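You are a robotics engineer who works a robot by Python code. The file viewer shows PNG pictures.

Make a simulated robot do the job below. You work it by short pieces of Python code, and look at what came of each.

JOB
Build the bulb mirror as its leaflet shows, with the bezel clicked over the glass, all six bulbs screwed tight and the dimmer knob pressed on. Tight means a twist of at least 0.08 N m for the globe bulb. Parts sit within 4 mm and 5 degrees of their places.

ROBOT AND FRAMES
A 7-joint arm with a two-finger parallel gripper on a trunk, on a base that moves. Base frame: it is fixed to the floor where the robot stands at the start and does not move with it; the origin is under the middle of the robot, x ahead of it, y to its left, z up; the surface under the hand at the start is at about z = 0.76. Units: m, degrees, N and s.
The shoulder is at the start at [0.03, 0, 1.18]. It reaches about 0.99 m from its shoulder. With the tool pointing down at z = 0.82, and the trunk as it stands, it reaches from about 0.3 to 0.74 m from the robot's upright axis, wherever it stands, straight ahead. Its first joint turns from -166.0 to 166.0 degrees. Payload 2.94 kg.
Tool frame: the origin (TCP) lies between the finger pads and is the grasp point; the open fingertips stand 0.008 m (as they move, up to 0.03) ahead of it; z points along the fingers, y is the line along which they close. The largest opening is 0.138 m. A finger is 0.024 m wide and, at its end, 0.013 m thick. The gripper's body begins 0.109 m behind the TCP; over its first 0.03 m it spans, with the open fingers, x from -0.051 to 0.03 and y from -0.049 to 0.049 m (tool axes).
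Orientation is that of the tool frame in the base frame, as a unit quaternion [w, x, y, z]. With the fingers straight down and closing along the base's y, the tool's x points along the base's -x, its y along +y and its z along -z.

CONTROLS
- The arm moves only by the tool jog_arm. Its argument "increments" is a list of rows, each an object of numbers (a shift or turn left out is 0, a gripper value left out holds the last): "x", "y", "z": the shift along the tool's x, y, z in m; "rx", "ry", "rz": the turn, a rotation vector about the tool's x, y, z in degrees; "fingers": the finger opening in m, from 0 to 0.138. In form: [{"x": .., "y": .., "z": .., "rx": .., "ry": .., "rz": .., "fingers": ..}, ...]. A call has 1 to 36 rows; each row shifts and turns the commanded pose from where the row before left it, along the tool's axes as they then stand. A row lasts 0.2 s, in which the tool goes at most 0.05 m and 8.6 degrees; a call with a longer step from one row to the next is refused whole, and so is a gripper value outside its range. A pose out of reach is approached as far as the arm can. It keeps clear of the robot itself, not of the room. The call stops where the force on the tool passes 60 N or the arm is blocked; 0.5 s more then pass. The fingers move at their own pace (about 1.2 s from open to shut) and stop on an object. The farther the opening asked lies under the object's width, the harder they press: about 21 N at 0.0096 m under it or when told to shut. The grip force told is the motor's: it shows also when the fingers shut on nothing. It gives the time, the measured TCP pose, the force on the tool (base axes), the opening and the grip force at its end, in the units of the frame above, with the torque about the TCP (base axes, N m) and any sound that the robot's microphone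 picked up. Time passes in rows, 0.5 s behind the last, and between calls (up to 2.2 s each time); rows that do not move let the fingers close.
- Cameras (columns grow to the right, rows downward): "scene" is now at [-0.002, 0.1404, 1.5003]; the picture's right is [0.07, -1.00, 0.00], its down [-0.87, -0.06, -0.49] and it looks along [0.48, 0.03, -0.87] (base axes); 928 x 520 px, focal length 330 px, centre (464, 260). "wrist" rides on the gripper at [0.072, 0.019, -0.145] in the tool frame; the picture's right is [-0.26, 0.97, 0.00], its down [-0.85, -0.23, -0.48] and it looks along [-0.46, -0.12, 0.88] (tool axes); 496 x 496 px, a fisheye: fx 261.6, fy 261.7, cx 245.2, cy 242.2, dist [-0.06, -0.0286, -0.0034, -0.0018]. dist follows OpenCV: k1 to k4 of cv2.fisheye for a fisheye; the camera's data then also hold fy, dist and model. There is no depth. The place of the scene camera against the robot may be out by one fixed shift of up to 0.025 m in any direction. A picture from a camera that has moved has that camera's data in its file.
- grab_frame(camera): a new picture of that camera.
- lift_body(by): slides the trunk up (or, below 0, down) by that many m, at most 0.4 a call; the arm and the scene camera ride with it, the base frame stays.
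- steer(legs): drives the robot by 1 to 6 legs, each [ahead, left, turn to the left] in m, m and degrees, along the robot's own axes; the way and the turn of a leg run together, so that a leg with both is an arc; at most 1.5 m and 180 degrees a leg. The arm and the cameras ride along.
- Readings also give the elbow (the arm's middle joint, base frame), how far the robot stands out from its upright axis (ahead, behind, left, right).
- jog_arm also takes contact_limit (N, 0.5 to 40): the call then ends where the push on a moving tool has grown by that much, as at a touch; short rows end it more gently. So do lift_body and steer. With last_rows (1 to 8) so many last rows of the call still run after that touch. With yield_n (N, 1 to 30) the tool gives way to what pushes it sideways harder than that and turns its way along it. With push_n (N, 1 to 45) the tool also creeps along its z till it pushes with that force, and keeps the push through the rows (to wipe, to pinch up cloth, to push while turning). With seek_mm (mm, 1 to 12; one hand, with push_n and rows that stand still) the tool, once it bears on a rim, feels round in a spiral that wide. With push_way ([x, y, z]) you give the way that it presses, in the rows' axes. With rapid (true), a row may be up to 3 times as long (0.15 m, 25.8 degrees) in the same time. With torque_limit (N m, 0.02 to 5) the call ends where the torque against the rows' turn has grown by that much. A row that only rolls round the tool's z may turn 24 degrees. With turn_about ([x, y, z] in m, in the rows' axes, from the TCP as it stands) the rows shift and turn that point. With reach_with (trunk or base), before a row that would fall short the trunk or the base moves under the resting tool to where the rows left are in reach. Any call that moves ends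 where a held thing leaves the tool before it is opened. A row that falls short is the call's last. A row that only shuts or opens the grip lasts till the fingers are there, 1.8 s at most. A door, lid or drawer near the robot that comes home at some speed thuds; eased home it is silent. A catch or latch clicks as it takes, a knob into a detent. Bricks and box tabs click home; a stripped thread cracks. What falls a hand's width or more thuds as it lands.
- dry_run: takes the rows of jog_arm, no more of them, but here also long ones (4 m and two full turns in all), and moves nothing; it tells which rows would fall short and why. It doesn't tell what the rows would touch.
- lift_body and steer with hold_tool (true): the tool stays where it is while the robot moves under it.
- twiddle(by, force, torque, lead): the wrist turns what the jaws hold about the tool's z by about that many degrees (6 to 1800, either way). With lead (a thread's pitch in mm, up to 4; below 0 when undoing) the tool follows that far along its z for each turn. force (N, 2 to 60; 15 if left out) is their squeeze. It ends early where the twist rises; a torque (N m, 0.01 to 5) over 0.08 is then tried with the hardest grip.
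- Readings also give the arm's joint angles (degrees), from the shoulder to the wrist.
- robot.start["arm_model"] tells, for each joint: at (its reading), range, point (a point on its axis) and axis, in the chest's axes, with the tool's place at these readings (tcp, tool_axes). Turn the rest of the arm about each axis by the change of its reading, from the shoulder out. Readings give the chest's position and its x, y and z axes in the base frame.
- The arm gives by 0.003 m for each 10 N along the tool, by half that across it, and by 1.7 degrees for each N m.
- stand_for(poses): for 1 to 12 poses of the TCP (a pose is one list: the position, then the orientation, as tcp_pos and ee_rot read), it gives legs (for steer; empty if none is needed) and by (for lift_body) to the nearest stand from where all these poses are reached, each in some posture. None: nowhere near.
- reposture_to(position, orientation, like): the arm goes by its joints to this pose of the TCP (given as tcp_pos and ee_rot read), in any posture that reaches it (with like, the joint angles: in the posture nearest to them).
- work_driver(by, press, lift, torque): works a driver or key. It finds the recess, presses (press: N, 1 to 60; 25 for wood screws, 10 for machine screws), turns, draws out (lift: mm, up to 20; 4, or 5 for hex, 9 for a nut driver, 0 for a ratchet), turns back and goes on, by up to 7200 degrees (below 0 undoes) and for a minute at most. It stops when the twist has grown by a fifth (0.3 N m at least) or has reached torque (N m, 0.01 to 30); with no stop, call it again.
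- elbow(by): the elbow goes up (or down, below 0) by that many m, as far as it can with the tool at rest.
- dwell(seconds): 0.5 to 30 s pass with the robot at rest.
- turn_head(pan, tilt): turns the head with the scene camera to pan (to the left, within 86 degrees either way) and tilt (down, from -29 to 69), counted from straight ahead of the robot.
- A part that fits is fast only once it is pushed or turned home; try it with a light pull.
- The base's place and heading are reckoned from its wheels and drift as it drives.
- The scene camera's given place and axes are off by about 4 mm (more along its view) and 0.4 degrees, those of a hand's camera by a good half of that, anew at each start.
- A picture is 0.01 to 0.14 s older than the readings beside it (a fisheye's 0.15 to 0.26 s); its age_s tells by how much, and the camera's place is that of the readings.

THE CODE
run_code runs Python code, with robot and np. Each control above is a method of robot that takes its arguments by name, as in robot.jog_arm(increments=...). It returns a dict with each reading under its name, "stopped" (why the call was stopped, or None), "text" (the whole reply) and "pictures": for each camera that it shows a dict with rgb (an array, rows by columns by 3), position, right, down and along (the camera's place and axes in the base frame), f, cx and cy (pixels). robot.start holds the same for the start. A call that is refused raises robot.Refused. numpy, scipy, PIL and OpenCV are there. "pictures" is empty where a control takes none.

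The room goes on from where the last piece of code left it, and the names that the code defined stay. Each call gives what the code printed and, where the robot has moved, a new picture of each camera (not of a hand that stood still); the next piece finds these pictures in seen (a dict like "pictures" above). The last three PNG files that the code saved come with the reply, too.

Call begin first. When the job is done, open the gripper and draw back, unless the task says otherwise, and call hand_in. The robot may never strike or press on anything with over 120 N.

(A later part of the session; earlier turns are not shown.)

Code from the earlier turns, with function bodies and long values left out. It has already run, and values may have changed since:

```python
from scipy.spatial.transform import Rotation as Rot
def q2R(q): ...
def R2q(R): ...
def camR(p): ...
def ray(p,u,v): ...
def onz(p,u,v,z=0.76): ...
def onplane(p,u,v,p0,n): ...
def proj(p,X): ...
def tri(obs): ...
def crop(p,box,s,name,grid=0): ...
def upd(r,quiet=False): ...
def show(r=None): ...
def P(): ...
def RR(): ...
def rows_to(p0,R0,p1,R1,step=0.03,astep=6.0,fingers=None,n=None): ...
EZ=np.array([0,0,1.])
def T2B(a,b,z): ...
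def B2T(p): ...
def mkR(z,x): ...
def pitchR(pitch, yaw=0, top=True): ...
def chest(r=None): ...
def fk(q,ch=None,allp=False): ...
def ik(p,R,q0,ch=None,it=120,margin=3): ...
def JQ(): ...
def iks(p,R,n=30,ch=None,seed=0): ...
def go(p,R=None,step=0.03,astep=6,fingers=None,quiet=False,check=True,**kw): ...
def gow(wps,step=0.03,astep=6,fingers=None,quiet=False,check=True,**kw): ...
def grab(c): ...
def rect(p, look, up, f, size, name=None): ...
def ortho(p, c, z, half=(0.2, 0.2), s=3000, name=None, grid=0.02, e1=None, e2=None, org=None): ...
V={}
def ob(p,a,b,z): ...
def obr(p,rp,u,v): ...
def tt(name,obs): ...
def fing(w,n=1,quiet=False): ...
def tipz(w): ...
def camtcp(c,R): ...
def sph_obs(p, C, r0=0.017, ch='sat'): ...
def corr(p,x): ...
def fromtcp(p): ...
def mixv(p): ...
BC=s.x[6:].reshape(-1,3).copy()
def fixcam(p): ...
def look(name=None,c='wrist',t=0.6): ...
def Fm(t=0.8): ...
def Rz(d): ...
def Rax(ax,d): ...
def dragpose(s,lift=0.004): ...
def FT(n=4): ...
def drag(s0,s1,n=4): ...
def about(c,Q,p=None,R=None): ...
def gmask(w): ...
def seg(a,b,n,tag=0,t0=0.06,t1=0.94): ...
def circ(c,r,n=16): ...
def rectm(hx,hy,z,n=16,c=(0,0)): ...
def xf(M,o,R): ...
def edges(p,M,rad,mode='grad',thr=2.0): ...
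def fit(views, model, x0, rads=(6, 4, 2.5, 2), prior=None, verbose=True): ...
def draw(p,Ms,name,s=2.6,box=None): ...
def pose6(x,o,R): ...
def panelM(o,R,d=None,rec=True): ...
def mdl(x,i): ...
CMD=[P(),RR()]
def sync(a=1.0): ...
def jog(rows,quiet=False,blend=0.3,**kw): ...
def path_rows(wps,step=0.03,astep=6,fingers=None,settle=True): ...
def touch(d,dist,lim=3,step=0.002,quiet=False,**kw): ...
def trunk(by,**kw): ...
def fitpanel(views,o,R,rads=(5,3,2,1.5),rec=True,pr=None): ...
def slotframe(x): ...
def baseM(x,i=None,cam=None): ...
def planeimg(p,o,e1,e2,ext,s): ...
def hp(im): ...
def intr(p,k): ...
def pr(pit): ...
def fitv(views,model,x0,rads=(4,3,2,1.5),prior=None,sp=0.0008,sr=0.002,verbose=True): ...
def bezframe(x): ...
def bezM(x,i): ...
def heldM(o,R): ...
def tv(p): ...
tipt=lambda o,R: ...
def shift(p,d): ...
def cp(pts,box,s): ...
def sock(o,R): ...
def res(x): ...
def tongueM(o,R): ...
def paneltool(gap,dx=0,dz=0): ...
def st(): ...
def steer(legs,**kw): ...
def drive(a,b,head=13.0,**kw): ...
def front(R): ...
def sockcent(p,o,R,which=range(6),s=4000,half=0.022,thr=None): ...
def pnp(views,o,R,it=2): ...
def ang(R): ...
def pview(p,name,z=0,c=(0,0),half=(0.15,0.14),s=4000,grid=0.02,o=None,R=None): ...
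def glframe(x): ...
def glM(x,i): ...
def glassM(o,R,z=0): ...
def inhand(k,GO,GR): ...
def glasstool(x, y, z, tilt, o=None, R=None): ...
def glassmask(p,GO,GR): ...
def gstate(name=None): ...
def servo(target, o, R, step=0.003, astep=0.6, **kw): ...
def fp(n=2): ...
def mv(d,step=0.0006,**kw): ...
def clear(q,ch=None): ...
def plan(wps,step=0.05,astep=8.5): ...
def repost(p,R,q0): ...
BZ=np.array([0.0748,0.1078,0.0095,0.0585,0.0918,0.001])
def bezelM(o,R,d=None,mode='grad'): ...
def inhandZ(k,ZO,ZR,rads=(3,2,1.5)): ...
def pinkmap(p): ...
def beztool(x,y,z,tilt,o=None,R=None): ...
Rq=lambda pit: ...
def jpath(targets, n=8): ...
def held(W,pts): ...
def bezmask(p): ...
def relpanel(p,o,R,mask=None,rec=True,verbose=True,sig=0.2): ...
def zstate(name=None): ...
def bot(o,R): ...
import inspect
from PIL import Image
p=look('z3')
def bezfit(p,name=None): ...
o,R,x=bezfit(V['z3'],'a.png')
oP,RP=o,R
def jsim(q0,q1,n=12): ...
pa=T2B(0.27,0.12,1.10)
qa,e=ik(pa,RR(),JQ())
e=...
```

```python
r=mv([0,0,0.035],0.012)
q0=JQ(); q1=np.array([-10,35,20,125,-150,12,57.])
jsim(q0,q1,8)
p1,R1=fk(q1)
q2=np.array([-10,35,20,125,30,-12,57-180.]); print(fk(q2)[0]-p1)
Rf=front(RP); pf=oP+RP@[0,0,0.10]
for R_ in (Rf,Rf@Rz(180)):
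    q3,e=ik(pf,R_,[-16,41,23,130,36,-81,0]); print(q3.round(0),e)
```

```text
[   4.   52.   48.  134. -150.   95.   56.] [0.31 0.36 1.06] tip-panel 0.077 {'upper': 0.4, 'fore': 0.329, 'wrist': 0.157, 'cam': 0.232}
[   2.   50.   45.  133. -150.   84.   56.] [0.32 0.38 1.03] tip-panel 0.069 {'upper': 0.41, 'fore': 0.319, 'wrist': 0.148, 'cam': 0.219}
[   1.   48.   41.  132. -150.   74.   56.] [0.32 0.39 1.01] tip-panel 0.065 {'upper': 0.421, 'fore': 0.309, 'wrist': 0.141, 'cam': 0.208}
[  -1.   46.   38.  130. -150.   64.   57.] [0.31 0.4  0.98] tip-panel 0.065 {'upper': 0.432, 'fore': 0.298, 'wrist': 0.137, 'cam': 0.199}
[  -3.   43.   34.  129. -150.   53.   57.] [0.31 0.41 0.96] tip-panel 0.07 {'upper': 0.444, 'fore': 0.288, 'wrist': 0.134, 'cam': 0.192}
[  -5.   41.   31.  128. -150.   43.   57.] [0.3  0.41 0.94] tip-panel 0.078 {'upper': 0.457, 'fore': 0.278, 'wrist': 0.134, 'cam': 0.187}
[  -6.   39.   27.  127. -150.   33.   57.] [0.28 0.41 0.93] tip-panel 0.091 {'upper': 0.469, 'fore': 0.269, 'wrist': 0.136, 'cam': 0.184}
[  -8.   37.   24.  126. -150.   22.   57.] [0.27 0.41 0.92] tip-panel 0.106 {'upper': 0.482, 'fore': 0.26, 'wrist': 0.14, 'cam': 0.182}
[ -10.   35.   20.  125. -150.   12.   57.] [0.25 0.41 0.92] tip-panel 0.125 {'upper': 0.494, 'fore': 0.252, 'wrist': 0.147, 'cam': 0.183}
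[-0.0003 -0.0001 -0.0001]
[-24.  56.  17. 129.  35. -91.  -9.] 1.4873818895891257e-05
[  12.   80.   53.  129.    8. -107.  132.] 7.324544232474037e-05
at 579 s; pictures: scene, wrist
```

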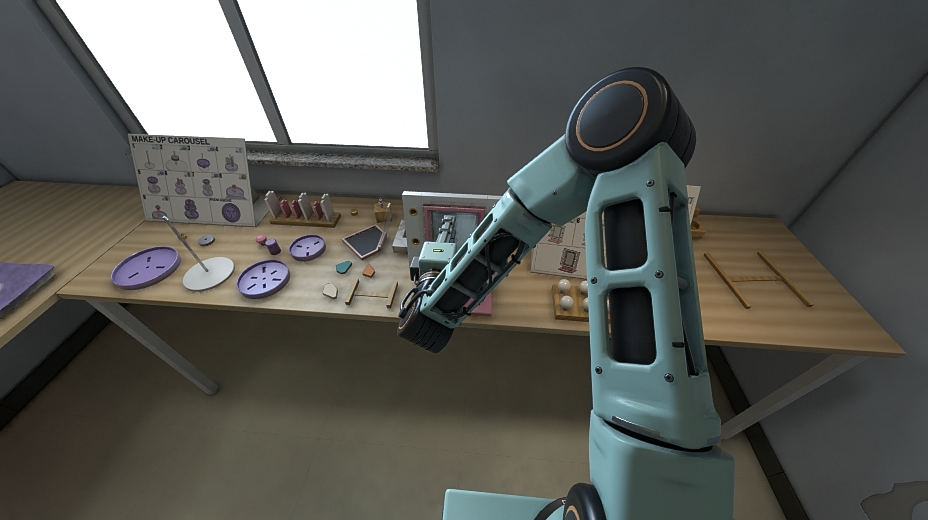

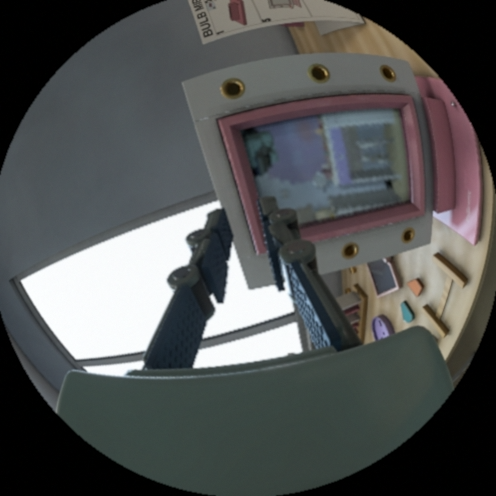

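```python
q1=np.array([-5,38,25,133,-145,18,57.]); p1,R1=fk(q1); print(B2T(p1))
W=jpath([(p1,R1,q1)],8); held(W,np.array([[0,0,0.03]]))
gow(W,0.03,6)
q=JQ(); q2=q.copy(); q2[4]+=180; q2[5]*=-1; q2[6]-=180
repost(P(),RR(),q2)
```

```text
[0.1892 0.3771 0.875 ]
q [  -5.   38.   25.  133. -145.   18.   57.]
min dist to panel 0.074 min z 0.848 a range 0.2 0.34
t 582.6 pos [0.0985, 0.4115, 0.8777] q [-0.22, 0.846, -0.482, 0.061] F [-0.1, 0.7, 0.3] T [-0.01, 0.0, -0.04] w 0.0229 gf 0.1 J [14.0, 47.1, 47.1, 133.0, -124.2, 30.0, 27.8]  
    mean force: [0.01, -0.14, -0.23] | joints allow a turn about the tool's z of: [190.0, -250.0]
   T [0.1885 0.3788 0.8777] err mm [-1.   1.5  2.7] [ 0.04  0.03 -0.01]
like [  14.   47.   47.  133.   56.  -30. -152.] 4.107728034609543e-05
t 587.1 pos [0.0998, 0.4108, 0.8786] q [-0.221, 0.846, -0.482, 0.061] F [0.1, 0.1, 0.4] T [0.01, 0.0, 0.0] w 0.0229 gf 0.0 J [14.3, 47.1, 47.5, 133.1, 56.1, -30.2, -152.4]  
elbow [0.0582 0.1101 1.4034]
at 588 s; pictures: scene, wrist
```

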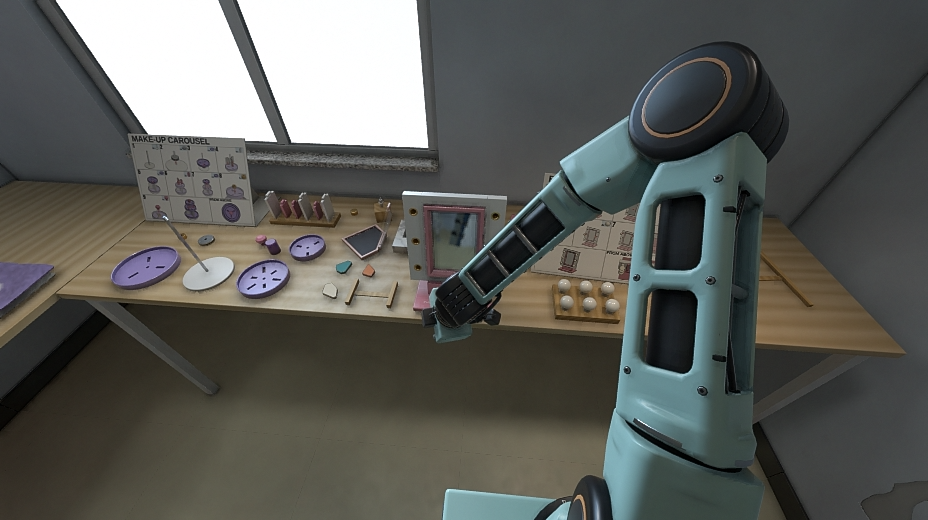

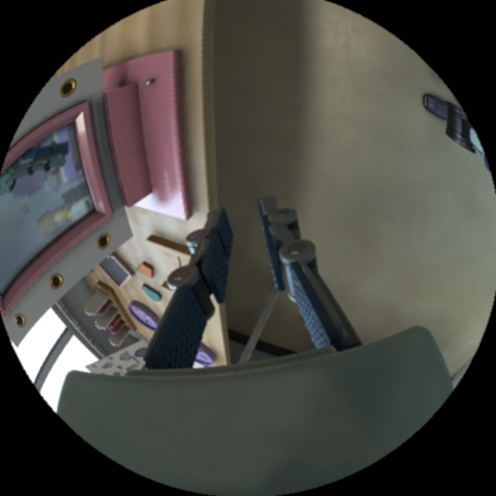

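```python
Rf=front(RP); pf=oP+RP@[0,0,0.09]
W=jpath([(pf,Rf,[-24,56,17,129,35,-91,-9])],8); held(W,np.array([[0,0,0.03],[0,0.08,0.02],[0,-0.08,0.02]]))
gow(W,0.03,6)
fing(0.118,2)
p=look('z4'); o,R,x=bezfit(p,None); Image.fromarray(p['rgb']).resize((992,992),Image.LANCZOS).save('w.png')
```

```text
q [-24.  57.  16. 128.  34. -90.  -9.]
min dist to panel 0.06 min z 0.804 a range 0.15 0.34
t 593.0 pos [0.2195, 0.4245, 0.958] q [0.64, -0.079, 0.761, 0.069] F [-0.3, 0.1, -0.4] T [-0.02, 0.01, 0.02] w 0.0229 gf 0.2 J [10.9, 78.9, 50.9, 127.6, 9.3, -105.4, -46.3]  
    mean force: [-0.34, 0.31, 0.07] | joints allow a turn about the tool's z of: [260.0, -260.0]
   T [0.3094 0.3642 0.958 ] err mm [-2.   0.8 -2.3] [ 0.08 -0.04  0.06]
t 594.6 pos [0.2202, 0.4249, 0.9591] q [0.64, -0.08, 0.761, 0.07] F [-0.4, 0.5, -0.9] T [-0.04, 0.0, 0.01] w 0.1179 gf 0.0 J [10.9, 78.9, 50.9, 127.6, 9.3, -105.4, -46.3]  
    mean force: [0.1, -0.08, 0.02] | joints allow a turn about the tool's z of: [260.0, -260.0]
fit n 129 med res 0.39
fit n 136 med res 0.21
panel [0.3996 0.362  0.9459] tilt 9.88 yaw -0.96 roll -0.14 bezel [ 0.3 -0.3 -2.8] [-0.23 -0.62 -0.08]
at 595 s; pictures: scene, wrist, w.png
```

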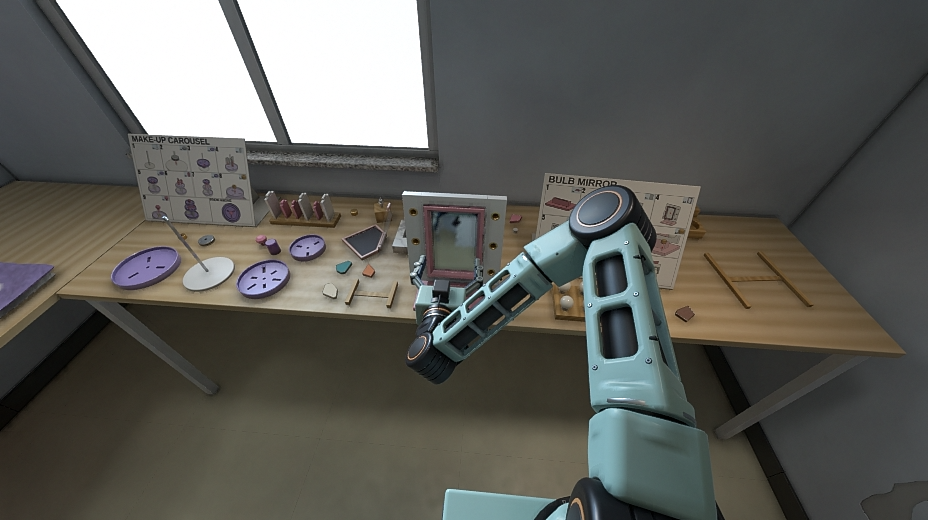

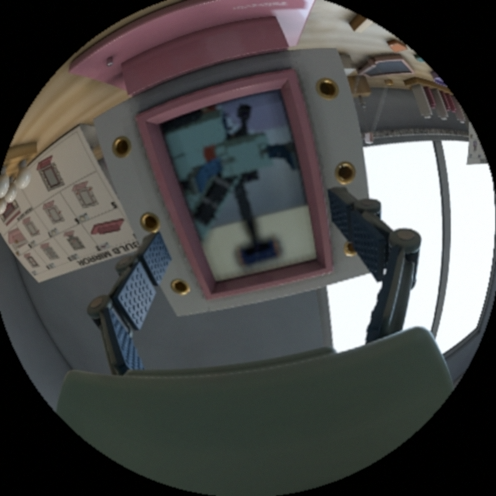

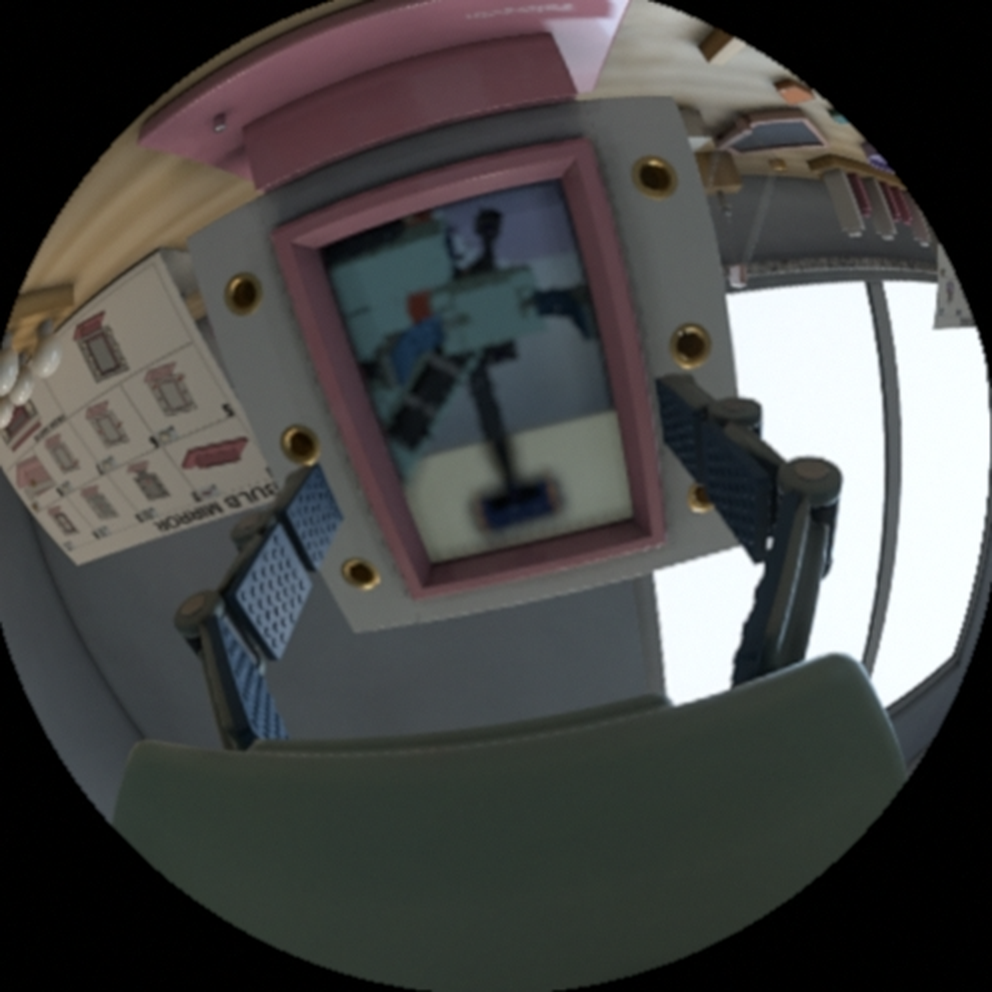

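```python
oP,RP=o,R
def pl(): return ((P()-oP)@RP*1000).round(1)
go(oP+RP@[0,-0.005,0.034],front(RP),0.015,quiet=True); jog([dict()]*2,True)
FG,TG=FT(2); print(pl())
def extra(r):
    return [l for l in r['text'].split('\n') if any(k in l.lower() for k in ('sound','click','thud','crack','heard'))]
for i in range(18):
    r=jog([dict(z=0.0008),dict(),dict()],True,blend=0)
    F=(np.array(r['mean force'])-FG)@RP
    print(i,pl(),F.round(1),((np.array(r['ft_torque'])-TG)@RP).round(2),r['grip_width'],extra(r))
    if F[2]>5 or extra(r): break
p=look('z5'); o,R,x=bezfit(p,None)
```

```text
[-0.7 -4.8 35.4]
0 [-0.7 -6.6 33.1] [-0.1  0.  -0.5] [0.   0.01 0.04] 0.1179 []
1 [-1.3 -5.9 33.3] [-0.1 -0.1  0.1] [ 0.   -0.04  0.04] 0.1179 []
2 [-0.9 -5.3 31.9] [ 0.2  0.1 -0.4] [0.04 0.   0.04] 0.1179 []
3 [-0.9 -5.4 32.4] [-0.3 -0.5 -0.2] [-0.01  0.01  0.05] 0.1179 []
4 [-0.3 -5.8 30.6] [-0.3 -0.1 -0.2] [ 0.03 -0.03  0.  ] 0.1179 []
5 [-1.5 -4.6 29.1] [-0.2  0.2  0.1] [ 0.01 -0.02  0.01] 0.1179 []
6 [-1.6 -4.5 29.2] [-0.3  0.1  0.2] [-0.03 -0.05  0.03] 0.1179 []
7 [-0.3 -5.1 28.4] [ 0.  -0.4 -0. ] [-0.    0.04  0.03] 0.1179 []
8 [-0.3 -6.1 26.7] [-0.3 -0.2 -0.3] [ 0.06 -0.02  0.02] 0.1179 []
9 [-0.8 -6.1 26.7] [ 0.1  0.3 -0. ] [ 0.01 -0.02  0.04] 0.1179 []
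10 [-1.6 -5.8 25.3] [0.1 0.2 1. ] [-0.01 -0.06  0.03] 0.1179 []
11 [-1.6 -5.9 25.1] [0.2 0.  1.7] [-0.02 -0.06  0.05] 0.1179 []
12 [ 0.9 -6.6 26.4] [ 0.2 -0.1  3.6] [-0.05 -0.1   0.07] 0.1179 ['heard: snap']
fit n 103 med res 0.21
fit n 90 med res 0.16
panel [0.3989 0.3606 0.9445] tilt 10.03 yaw -0.93 roll -0.05 bezel [ 0.3 -1.2 -1.7] [-0.32  0.12 -0.06]
at 608 s; pictures: scene, wrist
```

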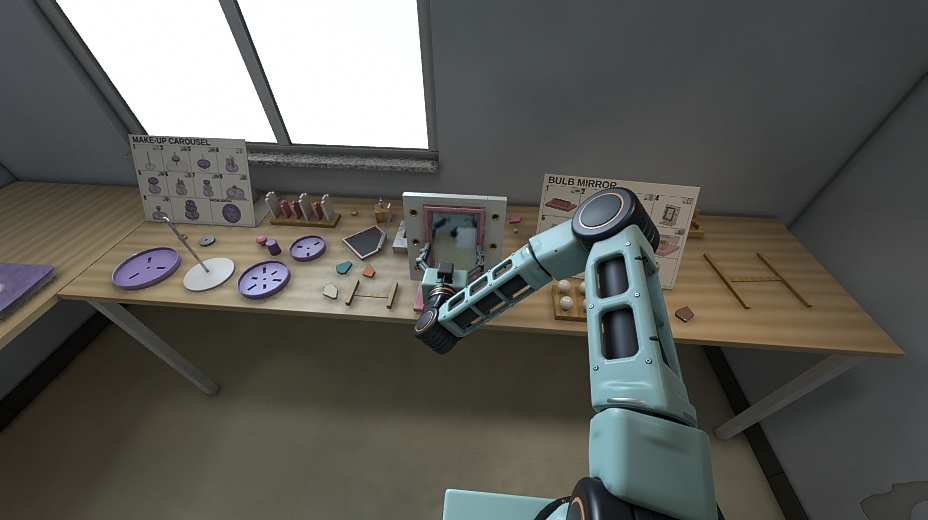

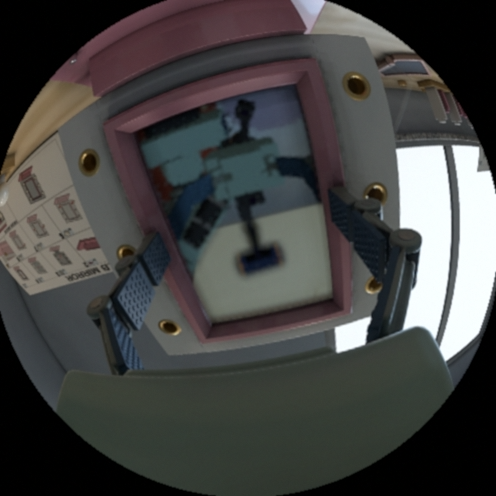

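```python
for i in range(3):
    r=jog([dict(z=0.0006),dict(),dict()],True,blend=0)
    F=(np.array(r['mean force'])-FG)@RP
    print(i,pl(),F.round(1),((np.array(r['ft_torque'])-TG)@RP).round(2),r['grip_width'],extra(r))
    if F[2]>5.5: break
p=look('z6'); o,R,x=bezfit(p,None)
r=mv([0,0,0.008],0.002); print(extra(r)); p=look('z7'); o,R,x=bezfit(p,None)
go(oP+RP@[0,0,0.09],front(RP),0.015,quiet=True)
p=look('z8'); o,R,x=bezfit(p,None)
pview(p,'a.png',0.009,(0,0),(0.14,0.14),3500)
```

```text
0 [ 0.9 -6.6 26.3] [0.3 0.5 3. ] [-0.   -0.03  0.05] 0.1179 []
1 [ 0.8 -6.5 26.1] [0.7 0.6 4.6] [-0.03 -0.12  0.04] 0.1184 []
2 [ 0.6 -6.6 25.8] [1.  0.4 6.1] [-0.03 -0.12  0.03] 0.1187 []
fit n 100 med res 0.22
fit n 87 med res 0.14
panel [0.3995 0.3624 0.9465] tilt 10.09 yaw -0.96 roll -0.10 bezel [ 0.  -1.4 -1.8] [-0.18  0.18 -0.08]
[]
fit n 109 med res 0.32
fit n 92 med res 0.18
panel [0.3995 0.3625 0.9459] tilt 9.84 yaw -0.92 roll -0.10 bezel [ 0.3 -1.  -1.8] [-0.26  0.28 -0.05]
fit n 127 med res 0.31
fit n 133 med res 0.16
panel [0.3994 0.362  0.9455] tilt 9.95 yaw -0.90 roll -0.12 bezel [ 0.   0.2 -3.1] [-0.15 -0.84  0.02]
at 615 s; pictures: scene, wrist, a.png
```

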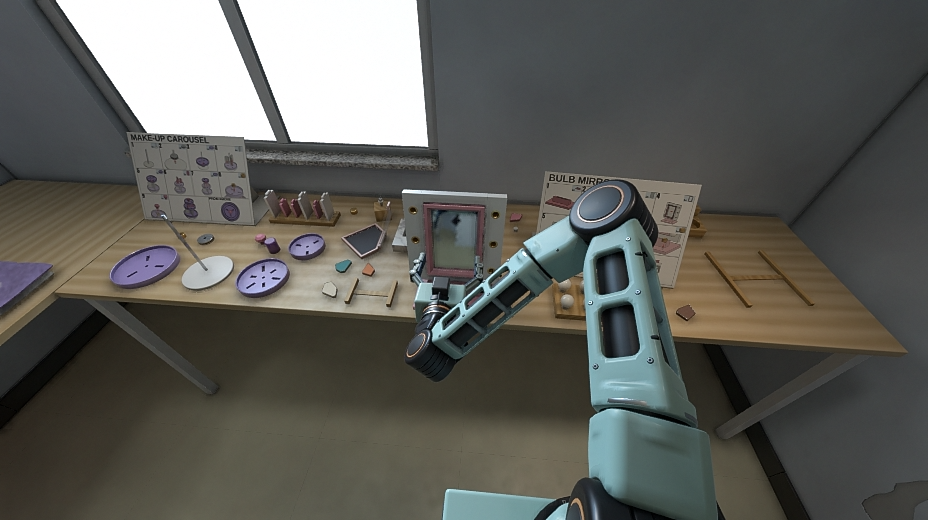

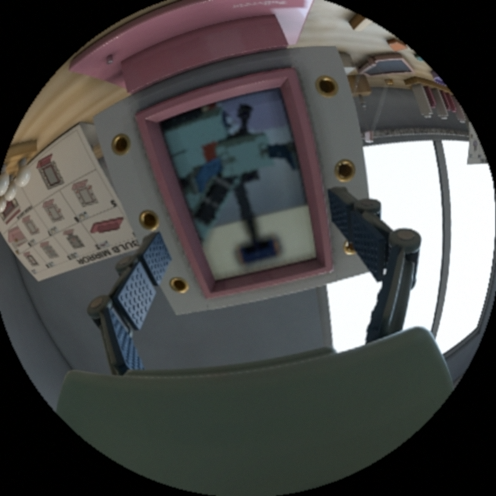

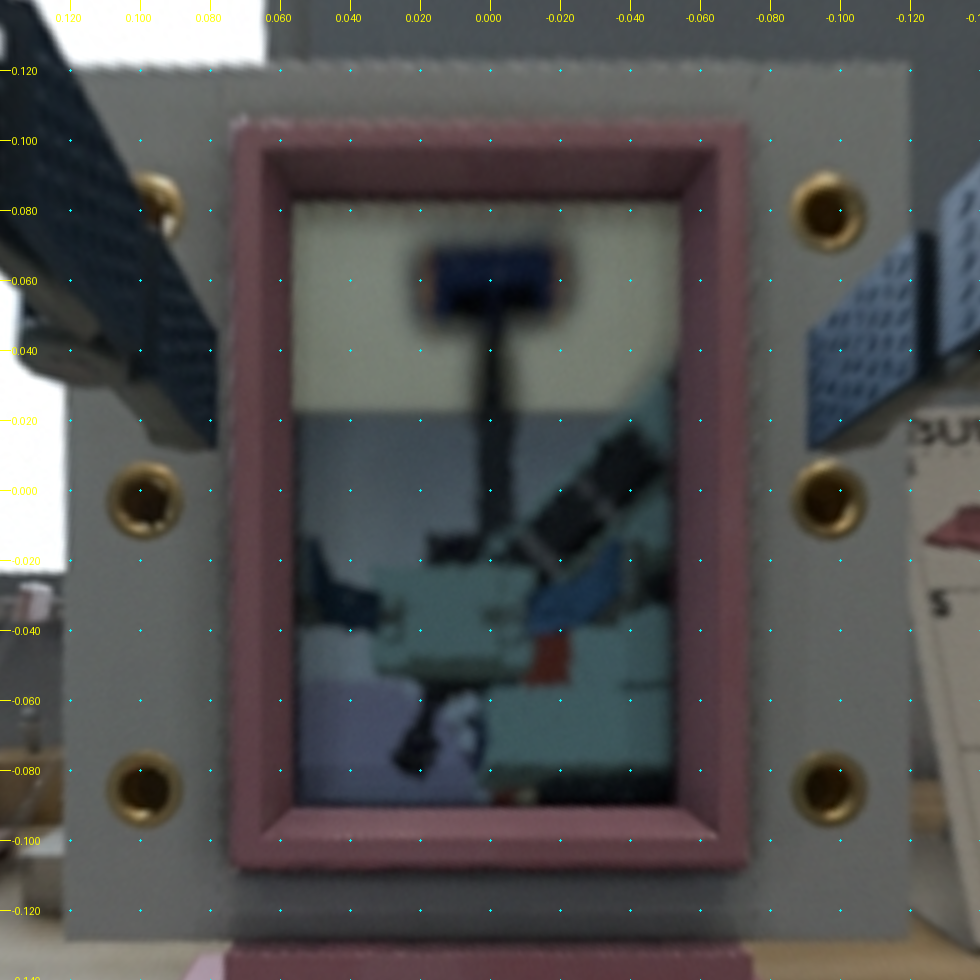

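```python
def pressbez(y,lim):
    go(oP+RP@[0,y,0.045],front(RP),0.02,quiet=True); go(oP+RP@[0,y,0.030],front(RP),0.005,quiet=True); jog([dict()]*2,True)
    F0,_=FT(1)
    for i in range(14):
        r=jog([dict(z=0.0008),dict(),dict()],True,blend=0)
        F=(np.array(r['mean force'])-F0)@RP
        if F[2]>0.8 or extra(r): print(i,pl(),F.round(1),extra(r))
        if F[2]>lim: break
    p=look(); bezfit(p)
    r=mv([0,0,0.006],0.001); print(extra(r)); r=mv([0,0,0.02],0.01); sync()
pressbez(-0.085,5.5)
pressbez(0.085,4.0)
p=look('z9'); o,R,x=bezfit(p,None)
```

```text
4 [ -0.1 -84.4  26.6] [-0.4 -0.1  1. ] []
5 [ -0.  -84.4  26.5] [ 0.2 -0.7  1.9] []
6 [  0.3 -83.9  26.1] [ 0.1 -0.5  4.2] []
7 [  0.2 -83.9  26.1] [ 0.3 -1.3  3.7] []
8 [  0.4 -83.9  25.7] [-0.3  0.8  5.7] []
fit n 58 med res 0.23
fit n 56 med res 0.14
panel [0.4005 0.3609 0.9483] tilt 9.99 yaw -0.97 roll -0.13 bezel [-0.1 -2.9 -4.5] [-3.04 -4.06 -1.67]
[]
5 [ 0.8 86.3 24.9] [0.5 1.3 2.6] []
6 [-0.4 84.9 25. ] [ 1.2 -0.6  3.1] []
7 [-0.4 84.9 25. ] [ 0.8 -0.7  3.2] []
8 [ 0.2 84.2 23.3] [ 0.5 -1.1  5.5] []
fit n 111 med res 0.26
fit n 94 med res 0.27
panel [0.4016 0.3625 0.945 ] tilt 10.03 yaw -0.98 roll -0.19 bezel [-0.1 -1.2 -1.8] [-0.03 -0.55 -0.25]
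[]
fit n 118 med res 0.25
fit n 111 med res 0.24
panel [0.3988 0.362  0.9451] tilt 10.08 yaw -0.94 roll -0.12 bezel [-0.1 -1.1 -2. ] [-0.09 -0.51 -0.23]
at 642 s; pictures: scene, wrist
```

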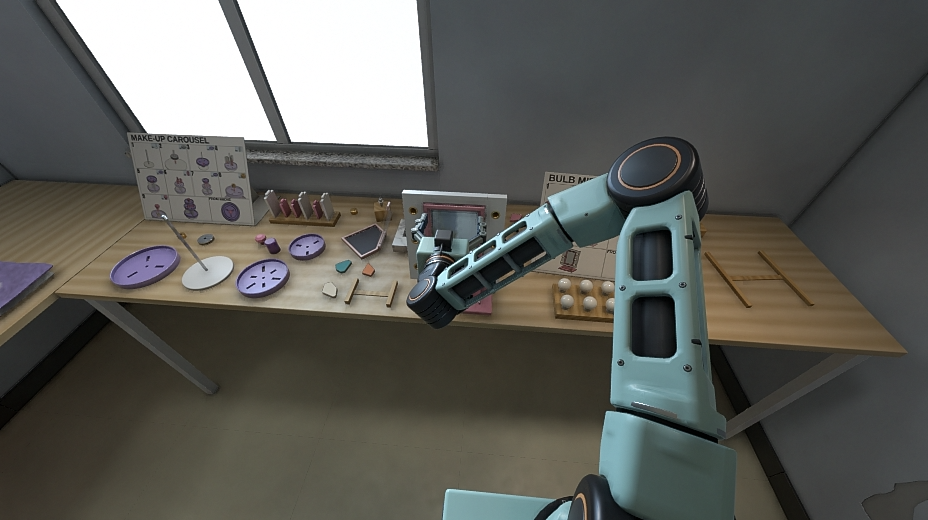

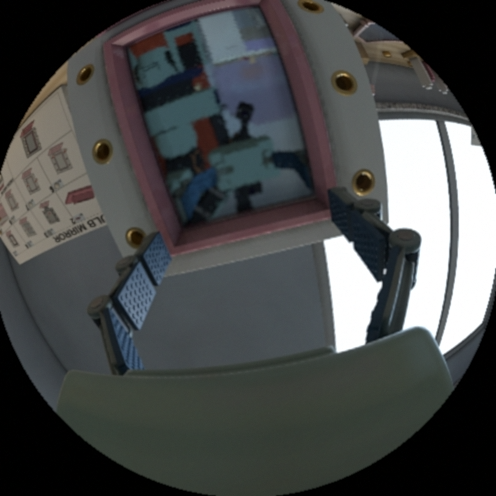

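```python
oP,RP=fitpanel([V['z8'],V['z4'],V['z9']],oP,RP,(2,1.5,1.2),rec=False)
r=mv([0,0,0.04],0.015); sync()
Rd=pitchR(90,0,False); pt=T2B(0.33,0.0,0.93)
W=jpath([(T2B(0.27,0.2,0.95),pitchR(45,0,False),[0,40,10,125,10,-30,-20]),(pt,Rd,[10,40,0,95,0,45,10])],6); held(W,np.array([[0,0,0.03],[0,0.08,0.02],[0,-0.08,0.02]]))
plan(W[2::3])
```

```text
fit n 351 med res 0.36
panel [0.3993 0.3621 0.9454] [array([-0.0188, -0.9998, -0.0019]), array([ 0.173 , -0.0051,  0.9849]), array([-0.9847,  0.0182,  0.1731])]
q [  2.  28.  12. 141.  17. -35. -12.]
q [ 18.  45.   5.  85.  -5.  50. -13.]
min dist to panel 0.046 min z 0.882 a range 0.28 0.35
[ 27.  62.  56. 136.  18. -74. -53.] 0.0001 elb [0.09 0.03 1.32] wr [0.07 0.29 1.09] {'upper': 0.362, 'fore': 0.297, 'wrist': 0.133, 'cam': 0.221}
[ 47.  49.  62. 141.  39. -52. -57.] 0.0 elb [-0.   -0.03  1.4 ] wr [0.08 0.2  1.14] {'upper': 0.443, 'fore': 0.3, 'wrist': 0.142, 'cam': 0.243}
[  38.   46.   44.  113.  104.  -22. -122.] 0.0001 elb [0.01 0.   1.41] wr [0.23 0.12 1.16] {'upper': 0.508, 'fore': 0.186, 'wrist': 0.091, 'cam': 0.186}
[  47.   58.   53.   85.  130.  -62. -164.] 0.0001 elb [ 0.01 -0.06  1.34] wr [ 0.33 -0.    1.2 ] {'upper': 0.504, 'fore': 0.193, 'wrist': 0.119, 'cam': 0.199}
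every row is in reach
at 643 s; pictures: scene, wrist
```

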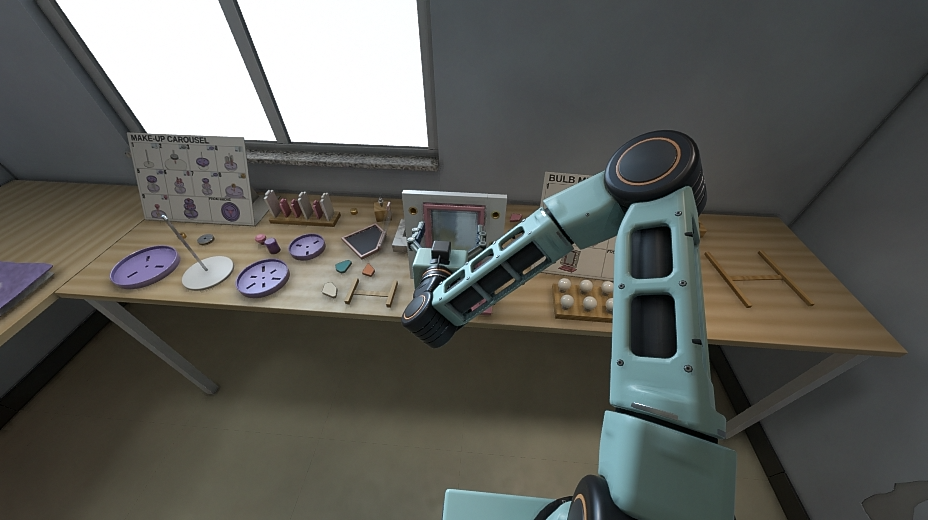

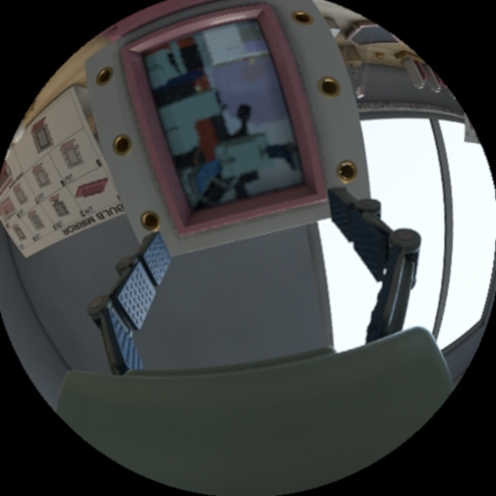

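```python
fing(0.046,1,True)
pm=T2B(0.24,0.15,0.93); Rm=pitchR(50,0,False)
gow([(T2B(0.27,0.27,0.99),pitchR(30,0,False)),(pm,Rm)],0.03,6)
q=JQ(); qn,e=ik(pm,Rm,[0,25,0,140,0,-30,0]); jsim(q,qn,4)
```

```text
t 647.0 pos [0.2017, 0.2022, 0.9312] q [0.343, -0.106, 0.932, 0.043] F [0.2, 0.6, 0.6] T [-0.01, 0.0, 0.01] w 0.0464 gf 0.1 J [58.5, 52.2, 63.0, 144.0, 38.4, -47.4, -65.7]  
    mean force: [0.18, -0.3, -0.43] | joints allow a turn about the tool's z of: [290.0, -290.0]
   T [0.242  0.1516 0.9312] err mm [1.6 2.1 1.2] [ 0.52 -0.35  0.13]
[ 58.  52.  63. 144.  38. -47. -66.] [0.24 0.15 0.93] tip-panel 0.152 {'upper': 0.551, 'fore': 0.32, 'wrist': 0.19, 'cam': 0.292}
[ 44.  46.  47. 144.  28. -43. -49.] [0.23 0.16 0.9 ] tip-panel 0.152 {'upper': 0.525, 'fore': 0.318, 'wrist': 0.189, 'cam': 0.295}
[ 30.  40.  32. 144.  18. -39. -33.] [0.23 0.16 0.89] tip-panel 0.155 {'upper': 0.509, 'fore': 0.318, 'wrist': 0.192, 'cam': 0.298}
[ 16.  33.  16. 144.   8. -35. -16.] [0.23 0.16 0.9 ] tip-panel 0.156 {'upper': 0.513, 'fore': 0.319, 'wrist': 0.192, 'cam': 0.297}
[  1.  27.   0. 144.  -2. -31.   0.] [0.24 0.15 0.93] tip-panel 0.155 {'upper': 0.531, 'fore': 0.32, 'wrist': 0.191, 'cam': 0.294}
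at 647 s; pictures: scene, wrist
```

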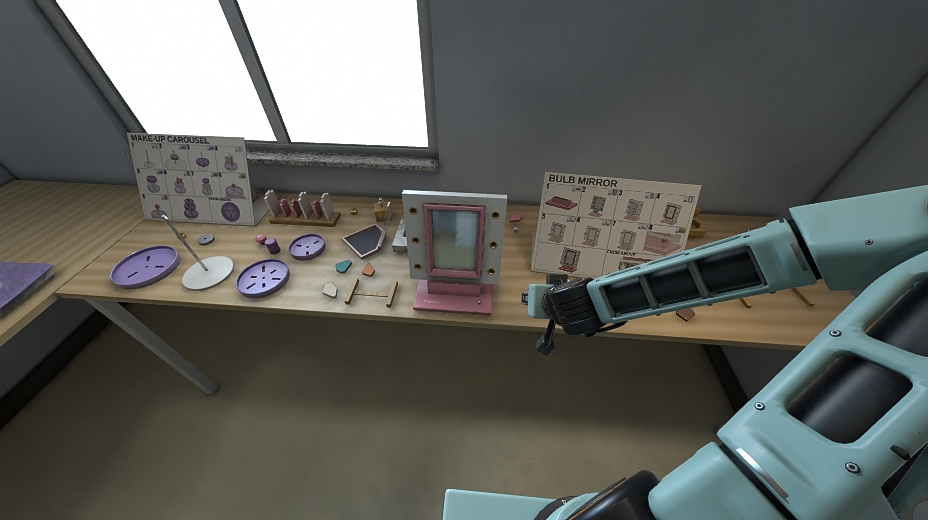

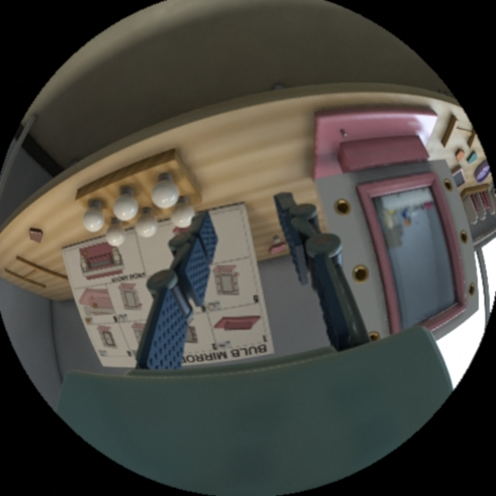

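```python
go(T2B(0.27,0.12,0.94),pitchR(56,0,False),quiet=True)
repost(P(),RR(),[0,25,0,135,0,-25,0])
Rd=pitchR(90,0,False)
go(T2B(0.39,0.06,0.885),Rd); jog([dict()]*2,True); p1=look('b1')
go(T2B(0.39,-0.07,0.885),Rd); jog([dict()]*2,True); p2=look('b2')
ortho(p1,(0.366,0.0),0.807,(0.08,0.12),4000,'a.png'); ortho(p2,(0.366,0.0),0.807,(0.08,0.12),4000,'b.png')
print(BC)
```

```text
like [  8.  26.   3. 134.  -9. -14.   3.] 0.00017607353282147114
t 650.0 pos [0.2374, 0.179, 0.9384] q [0.291, -0.109, 0.95, 0.033] F [-0.3, 0.4, -0.1] T [0.0, 0.01, -0.01] w 0.0464 gf 0.0 J [9.5, 25.8, 4.4, 134.4, -8.3, -14.0, 1.5]  
elbow [-0.031   0.1276  1.4831]
t 652.6 pos [0.3652, 0.1458, 0.887] q [-0.001, -0.116, 0.993, -0.001] F [-0.4, 0.2, 0.1] T [-0.01, -0.02, -0.01] w 0.0464 gf 0.2 J [13.9, 56.5, 9.7, 71.6, -10.3, 52.9, -3.4]  
    mean force: [0.32, -0.08, 0.11] | joints allow a turn about the tool's z of: [210.0, -190.0]
   T [0.3886 0.0599 0.887 ] err mm [-1.3 -0.4  2. ] [-0.13  0.1   0.33]
t 655.3 pos [0.396, 0.0198, 0.8854] q [0.0, -0.116, 0.993, 0.0] F [0.2, -0.5, 0.2] T [0.04, -0.01, 0.01] w 0.0464 gf 0.1 J [25.1, 62.5, 11.0, 59.6, -11.5, 59.0, -15.2]  
    mean force: [0.13, -0.73, 0.21] | joints allow a turn about the tool's z of: [210.0, -170.0]
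   T [ 0.3903 -0.0698  0.8854] err mm [0.2 0.3 0.4] [-0.    0.    0.33]
[[0.3149 0.1342 0.807 ]
 [0.3271 0.0746 0.8069]
 [0.3393 0.0149 0.807 ]
 [0.3744 0.1464 0.8075]
 [0.3867 0.087  0.8075]
 [0.3991 0.0274 0.8069]]
at 656 s; pictures: scene, wrist, a.png, b.png
```

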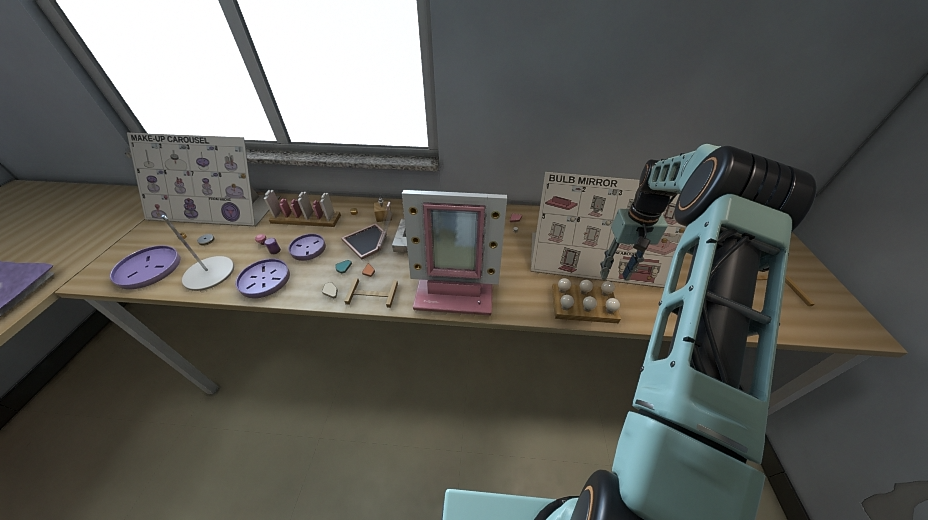

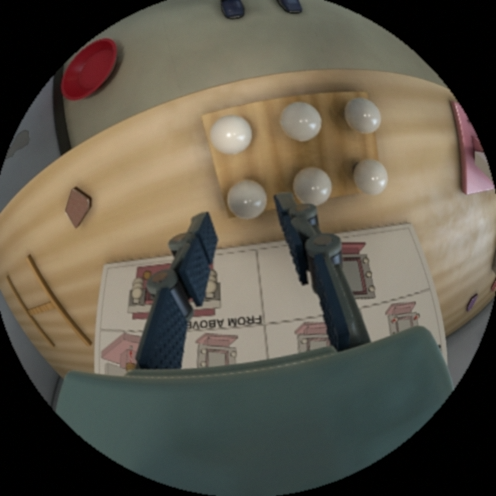

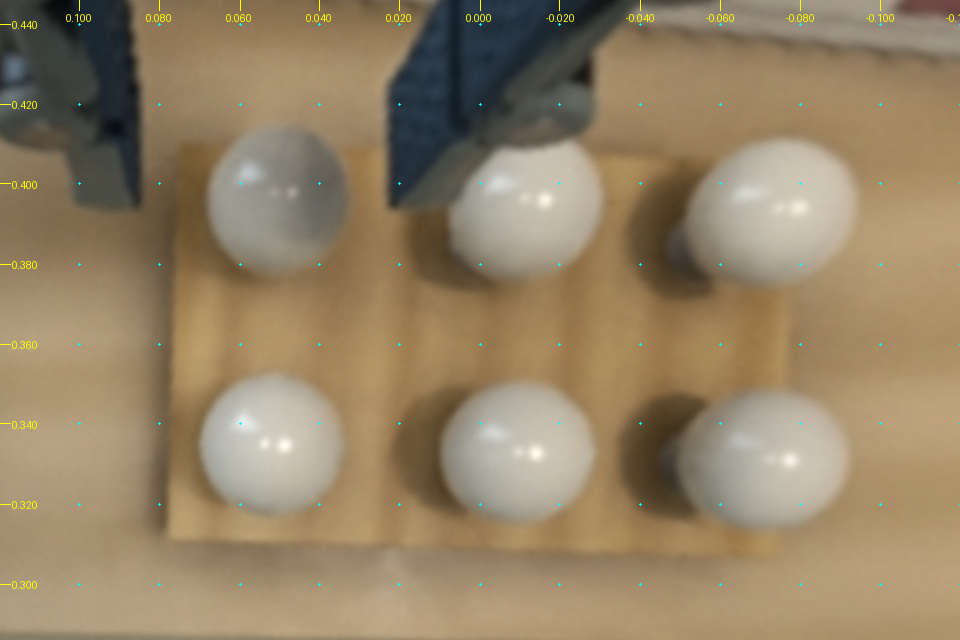

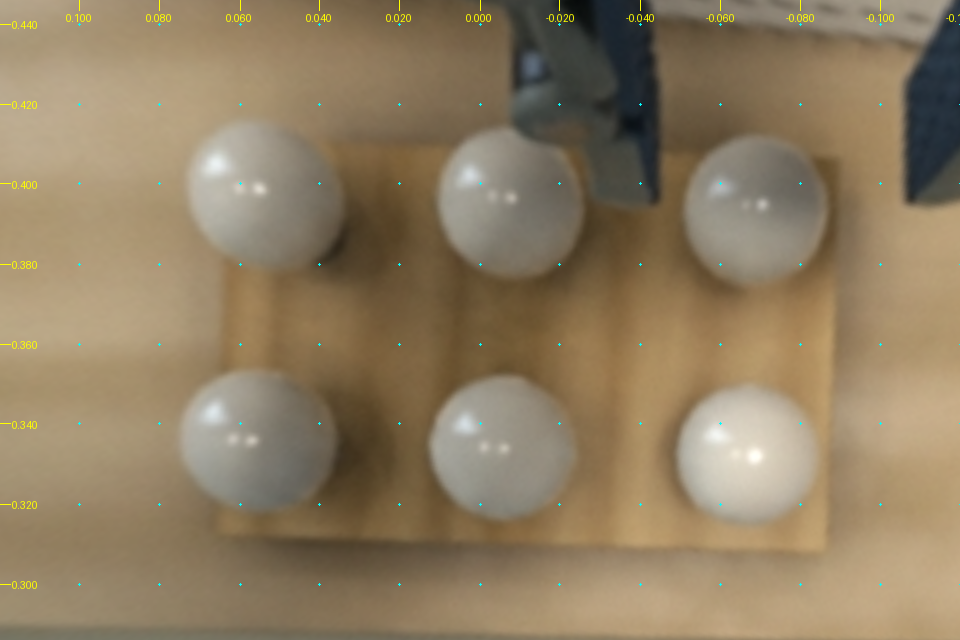

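```python
go(T2B(0.33,0.0,0.87),pitchR(45,0,False)); jog([dict()]*2,True); p3=look('b3')
B0=[T2B(a,b,0.81) for a,b in [(0.335,0.054),(0.3335,-0.007),(0.332,-0.068),(0.396,0.052),(0.394,-0.008),(0.393,-0.069)]]
def tri2(views,uvs):
    A=np.zeros((3,3));b=np.zeros(3)
    for p,uv in zip(views,uvs):
        d=ray(p,*uv); d=d/np.linalg.norm(d); M=np.eye(3)-np.outer(d,d); A+=M; b+=M@p['position']
    return np.linalg.solve(A,b)
BN=[]
for C in B0:
    ob=[sph_obs(p,C,0.0178) for p in (V['b1'],V['b2'],V['b3'])]
    X=tri2([V['b1'],V['b2']],[o_[0] for o_ in ob[:2]]); X3=tri2([V['b1'],V['b2'],V['b3']],[o_[0] for o_ in ob])
    print(B2T(X),B2T(X3),[(round(o_[1],4),round(o_[2],1)) for o_ in ob]); BN.append(X)
rect(p3,T2B(0.35,-0.007,0.8),EZ,900,(1100,700),'a.png');
```

```text
t 658.5 pos [0.3202, 0.0732, 0.8711] q [0.378, -0.103, 0.919, 0.042] F [-0.7, 0.3, -0.3] T [-0.01, -0.01, -0.02] w 0.0464 gf 0.1 J [43.5, 49.1, 22.9, 122.1, -14.2, -28.0, -19.9]  
    mean force: [-0.16, 0.13, 0.88] | joints allow a turn about the tool's z of: [310.0, -270.0]
   T [ 0.3285 -0.0007  0.8711] err mm [-1.3 -1.   1.1] [-0.1   0.27 -0.23]
[0.3349 0.0528 0.8105] [0.335  0.0527 0.8088] [(np.float64(0.0175), np.float64(1.1)), (np.float64(0.0176), np.float64(1.6)), (np.float64(0.0176), np.float64(2.7))]
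[ 0.333  -0.0067  0.8121] [ 0.333  -0.0072  0.8099] [(np.float64(0.0176), np.float64(1.3)), (np.float64(0.0175), np.float64(0.8)), (np.float64(0.0172), np.float64(2.7))]
[ 0.3313 -0.0662  0.8126] [ 0.3311 -0.0676  0.8093] [(np.float64(0.0174), np.float64(2.5)), (np.float64(0.0173), np.float64(1.4)), (np.float64(0.0174), np.float64(2.6))]
[0.395  0.0513 0.81  ] [0.3954 0.0519 0.8082] [(np.float64(0.0172), np.float64(1.8)), (np.float64(0.0174), np.float64(2.2)), (np.float64(0.0159), np.float64(12.9))]
[ 0.3926 -0.0089  0.8119] [ 0.393  -0.0089  0.8103] [(np.float64(0.0177), np.float64(4.3)), (np.float64(0.0178), np.float64(1.3)), (np.float64(0.0164), np.float64(11.2))]
[ 0.3908 -0.0683  0.8125] [ 0.3918 -0.0699  0.8084] [(np.float64(0.0175), np.float64(1.5)), (np.float64(0.0177), np.float64(1.2)), (np.float64(0.018), np.float64(20.1))]
at 660 s; pictures: scene, wrist, a.png
```

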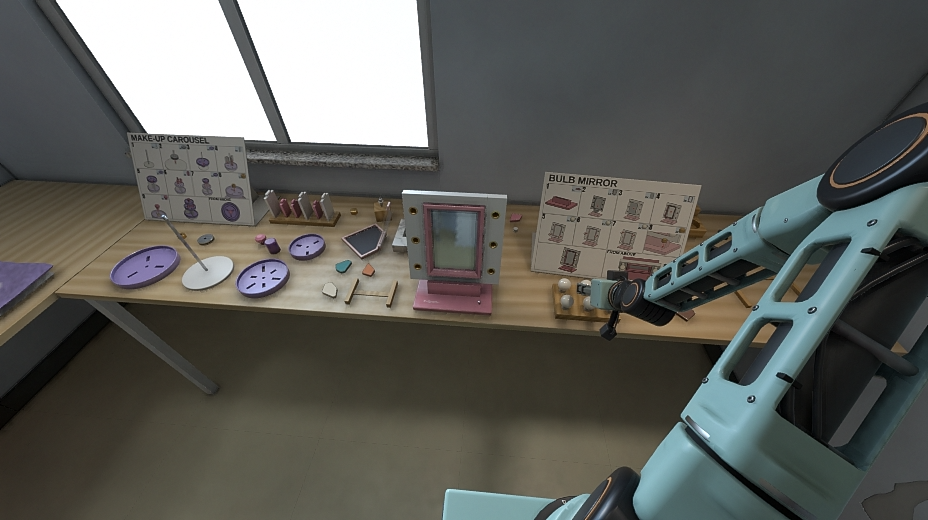

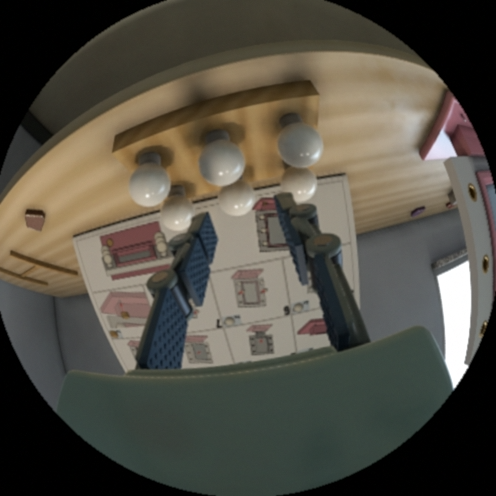

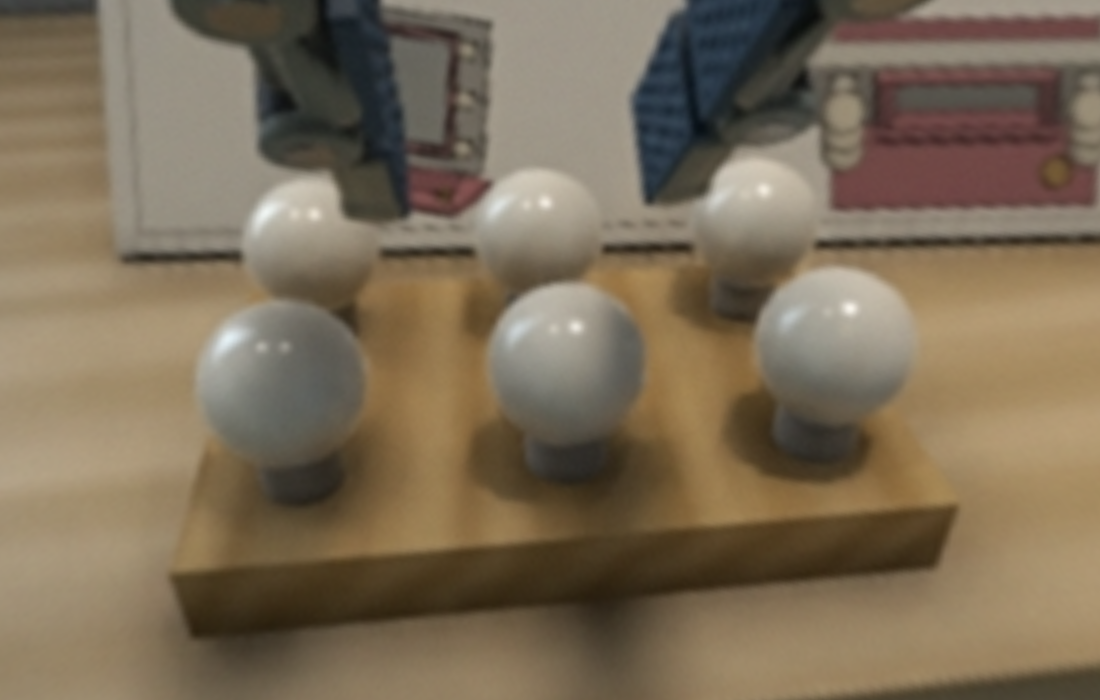

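```python
BT=np.array([(0.335,0.0527),(0.333,-0.0072),(0.3311,-0.0672),(0.395,0.0510),(0.393,-0.009),(0.391,-0.069)]); BZ_=0.809
GZ=0.018
def globe(p,C=None,z=None):
    # globe centre in the tool frame, on the plane tool z = z (or table height)
    C=p['tcp']+p['R']@[0,0,GZ] if C is None else C
    uv,r_,res=sph_obs(p,C,0.0175); d=ray(p,*uv); c=p['position']
    dl=p['R'].T@d; cl=p['R'].T@(c-p['tcp'])
    t=((z if z is not None else GZ)-cl[2])/dl[2]
    return cl+t*dl,uv,r_*t/np.linalg.norm(C-c),res
C=T2B(*BT[0],BZ_)
gow([(T2B(0.33,0.03,0.90),pitchR(65,0,False)),(C+[0,0,0.075],Rd)],0.03,6,fingers=0.048); jog([dict()]*2,True)
p=look('b4'); g=globe(p,C,P()[2]-BZ_); print(g)
go(C+[0,0,GZ],Rd,0.012); jog([dict()]*3,True)
p=look('b5'); g=globe(p,C,P()[2]-BZ_); print(g, P()[2]-BZ_, CMD[0][2]-BZ_)
crop(p,(170,120,330,280),6,'a.png',10)
```

```text
t 661.9 pos [0.3148, 0.1268, 0.8842] q [0.0, -0.113, 0.994, -0.001] F [0.5, -0.3, -0.2] T [-0.01, 0.0, -0.03] w 0.0481 gf 0.0 J [11.9, 49.1, 3.0, 86.9, -3.3, 44.2, -8.5]  
    mean force: [0.04, -0.05, 0.49] | joints allow a turn about the tool's z of: [220.0, -200.0]
   T [0.3353 0.0527 0.8842] err mm [0.2 0.1 0.2] [-0.11 -0.01 -0.03]
(array([-0.0004,  0.0004,  0.0751]), array([245.2638, 198.1758]), np.float64(0.017298472703482934), np.float64(1.5112017941613516))
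t 664.4 pos [0.3145, 0.1268, 0.828] q [0.0, -0.113, 0.994, 0.0] F [-0.5, 0.2, 1.1] T [0.01, 0.01, 0.01] w 0.0481 gf 0.1 J [11.7, 55.5, 2.7, 85.5, -3.5, 39.0, -8.4]  
    joints allow a turn about the tool's z of: [220.0, -200.0]
   T [0.335  0.0528 0.828 ] err mm [-0.1  0.1  1. ] [-0.    0.   -0.03]
(array([0.0004, 0.0001, 0.0187]), array([244.597 , 223.3378]), np.float64(0.017785709901103893), np.float64(15.406605804049562)) 0.01869999999999994 0.01830000000000087
at 666 s; pictures: scene, wrist, a.png
```

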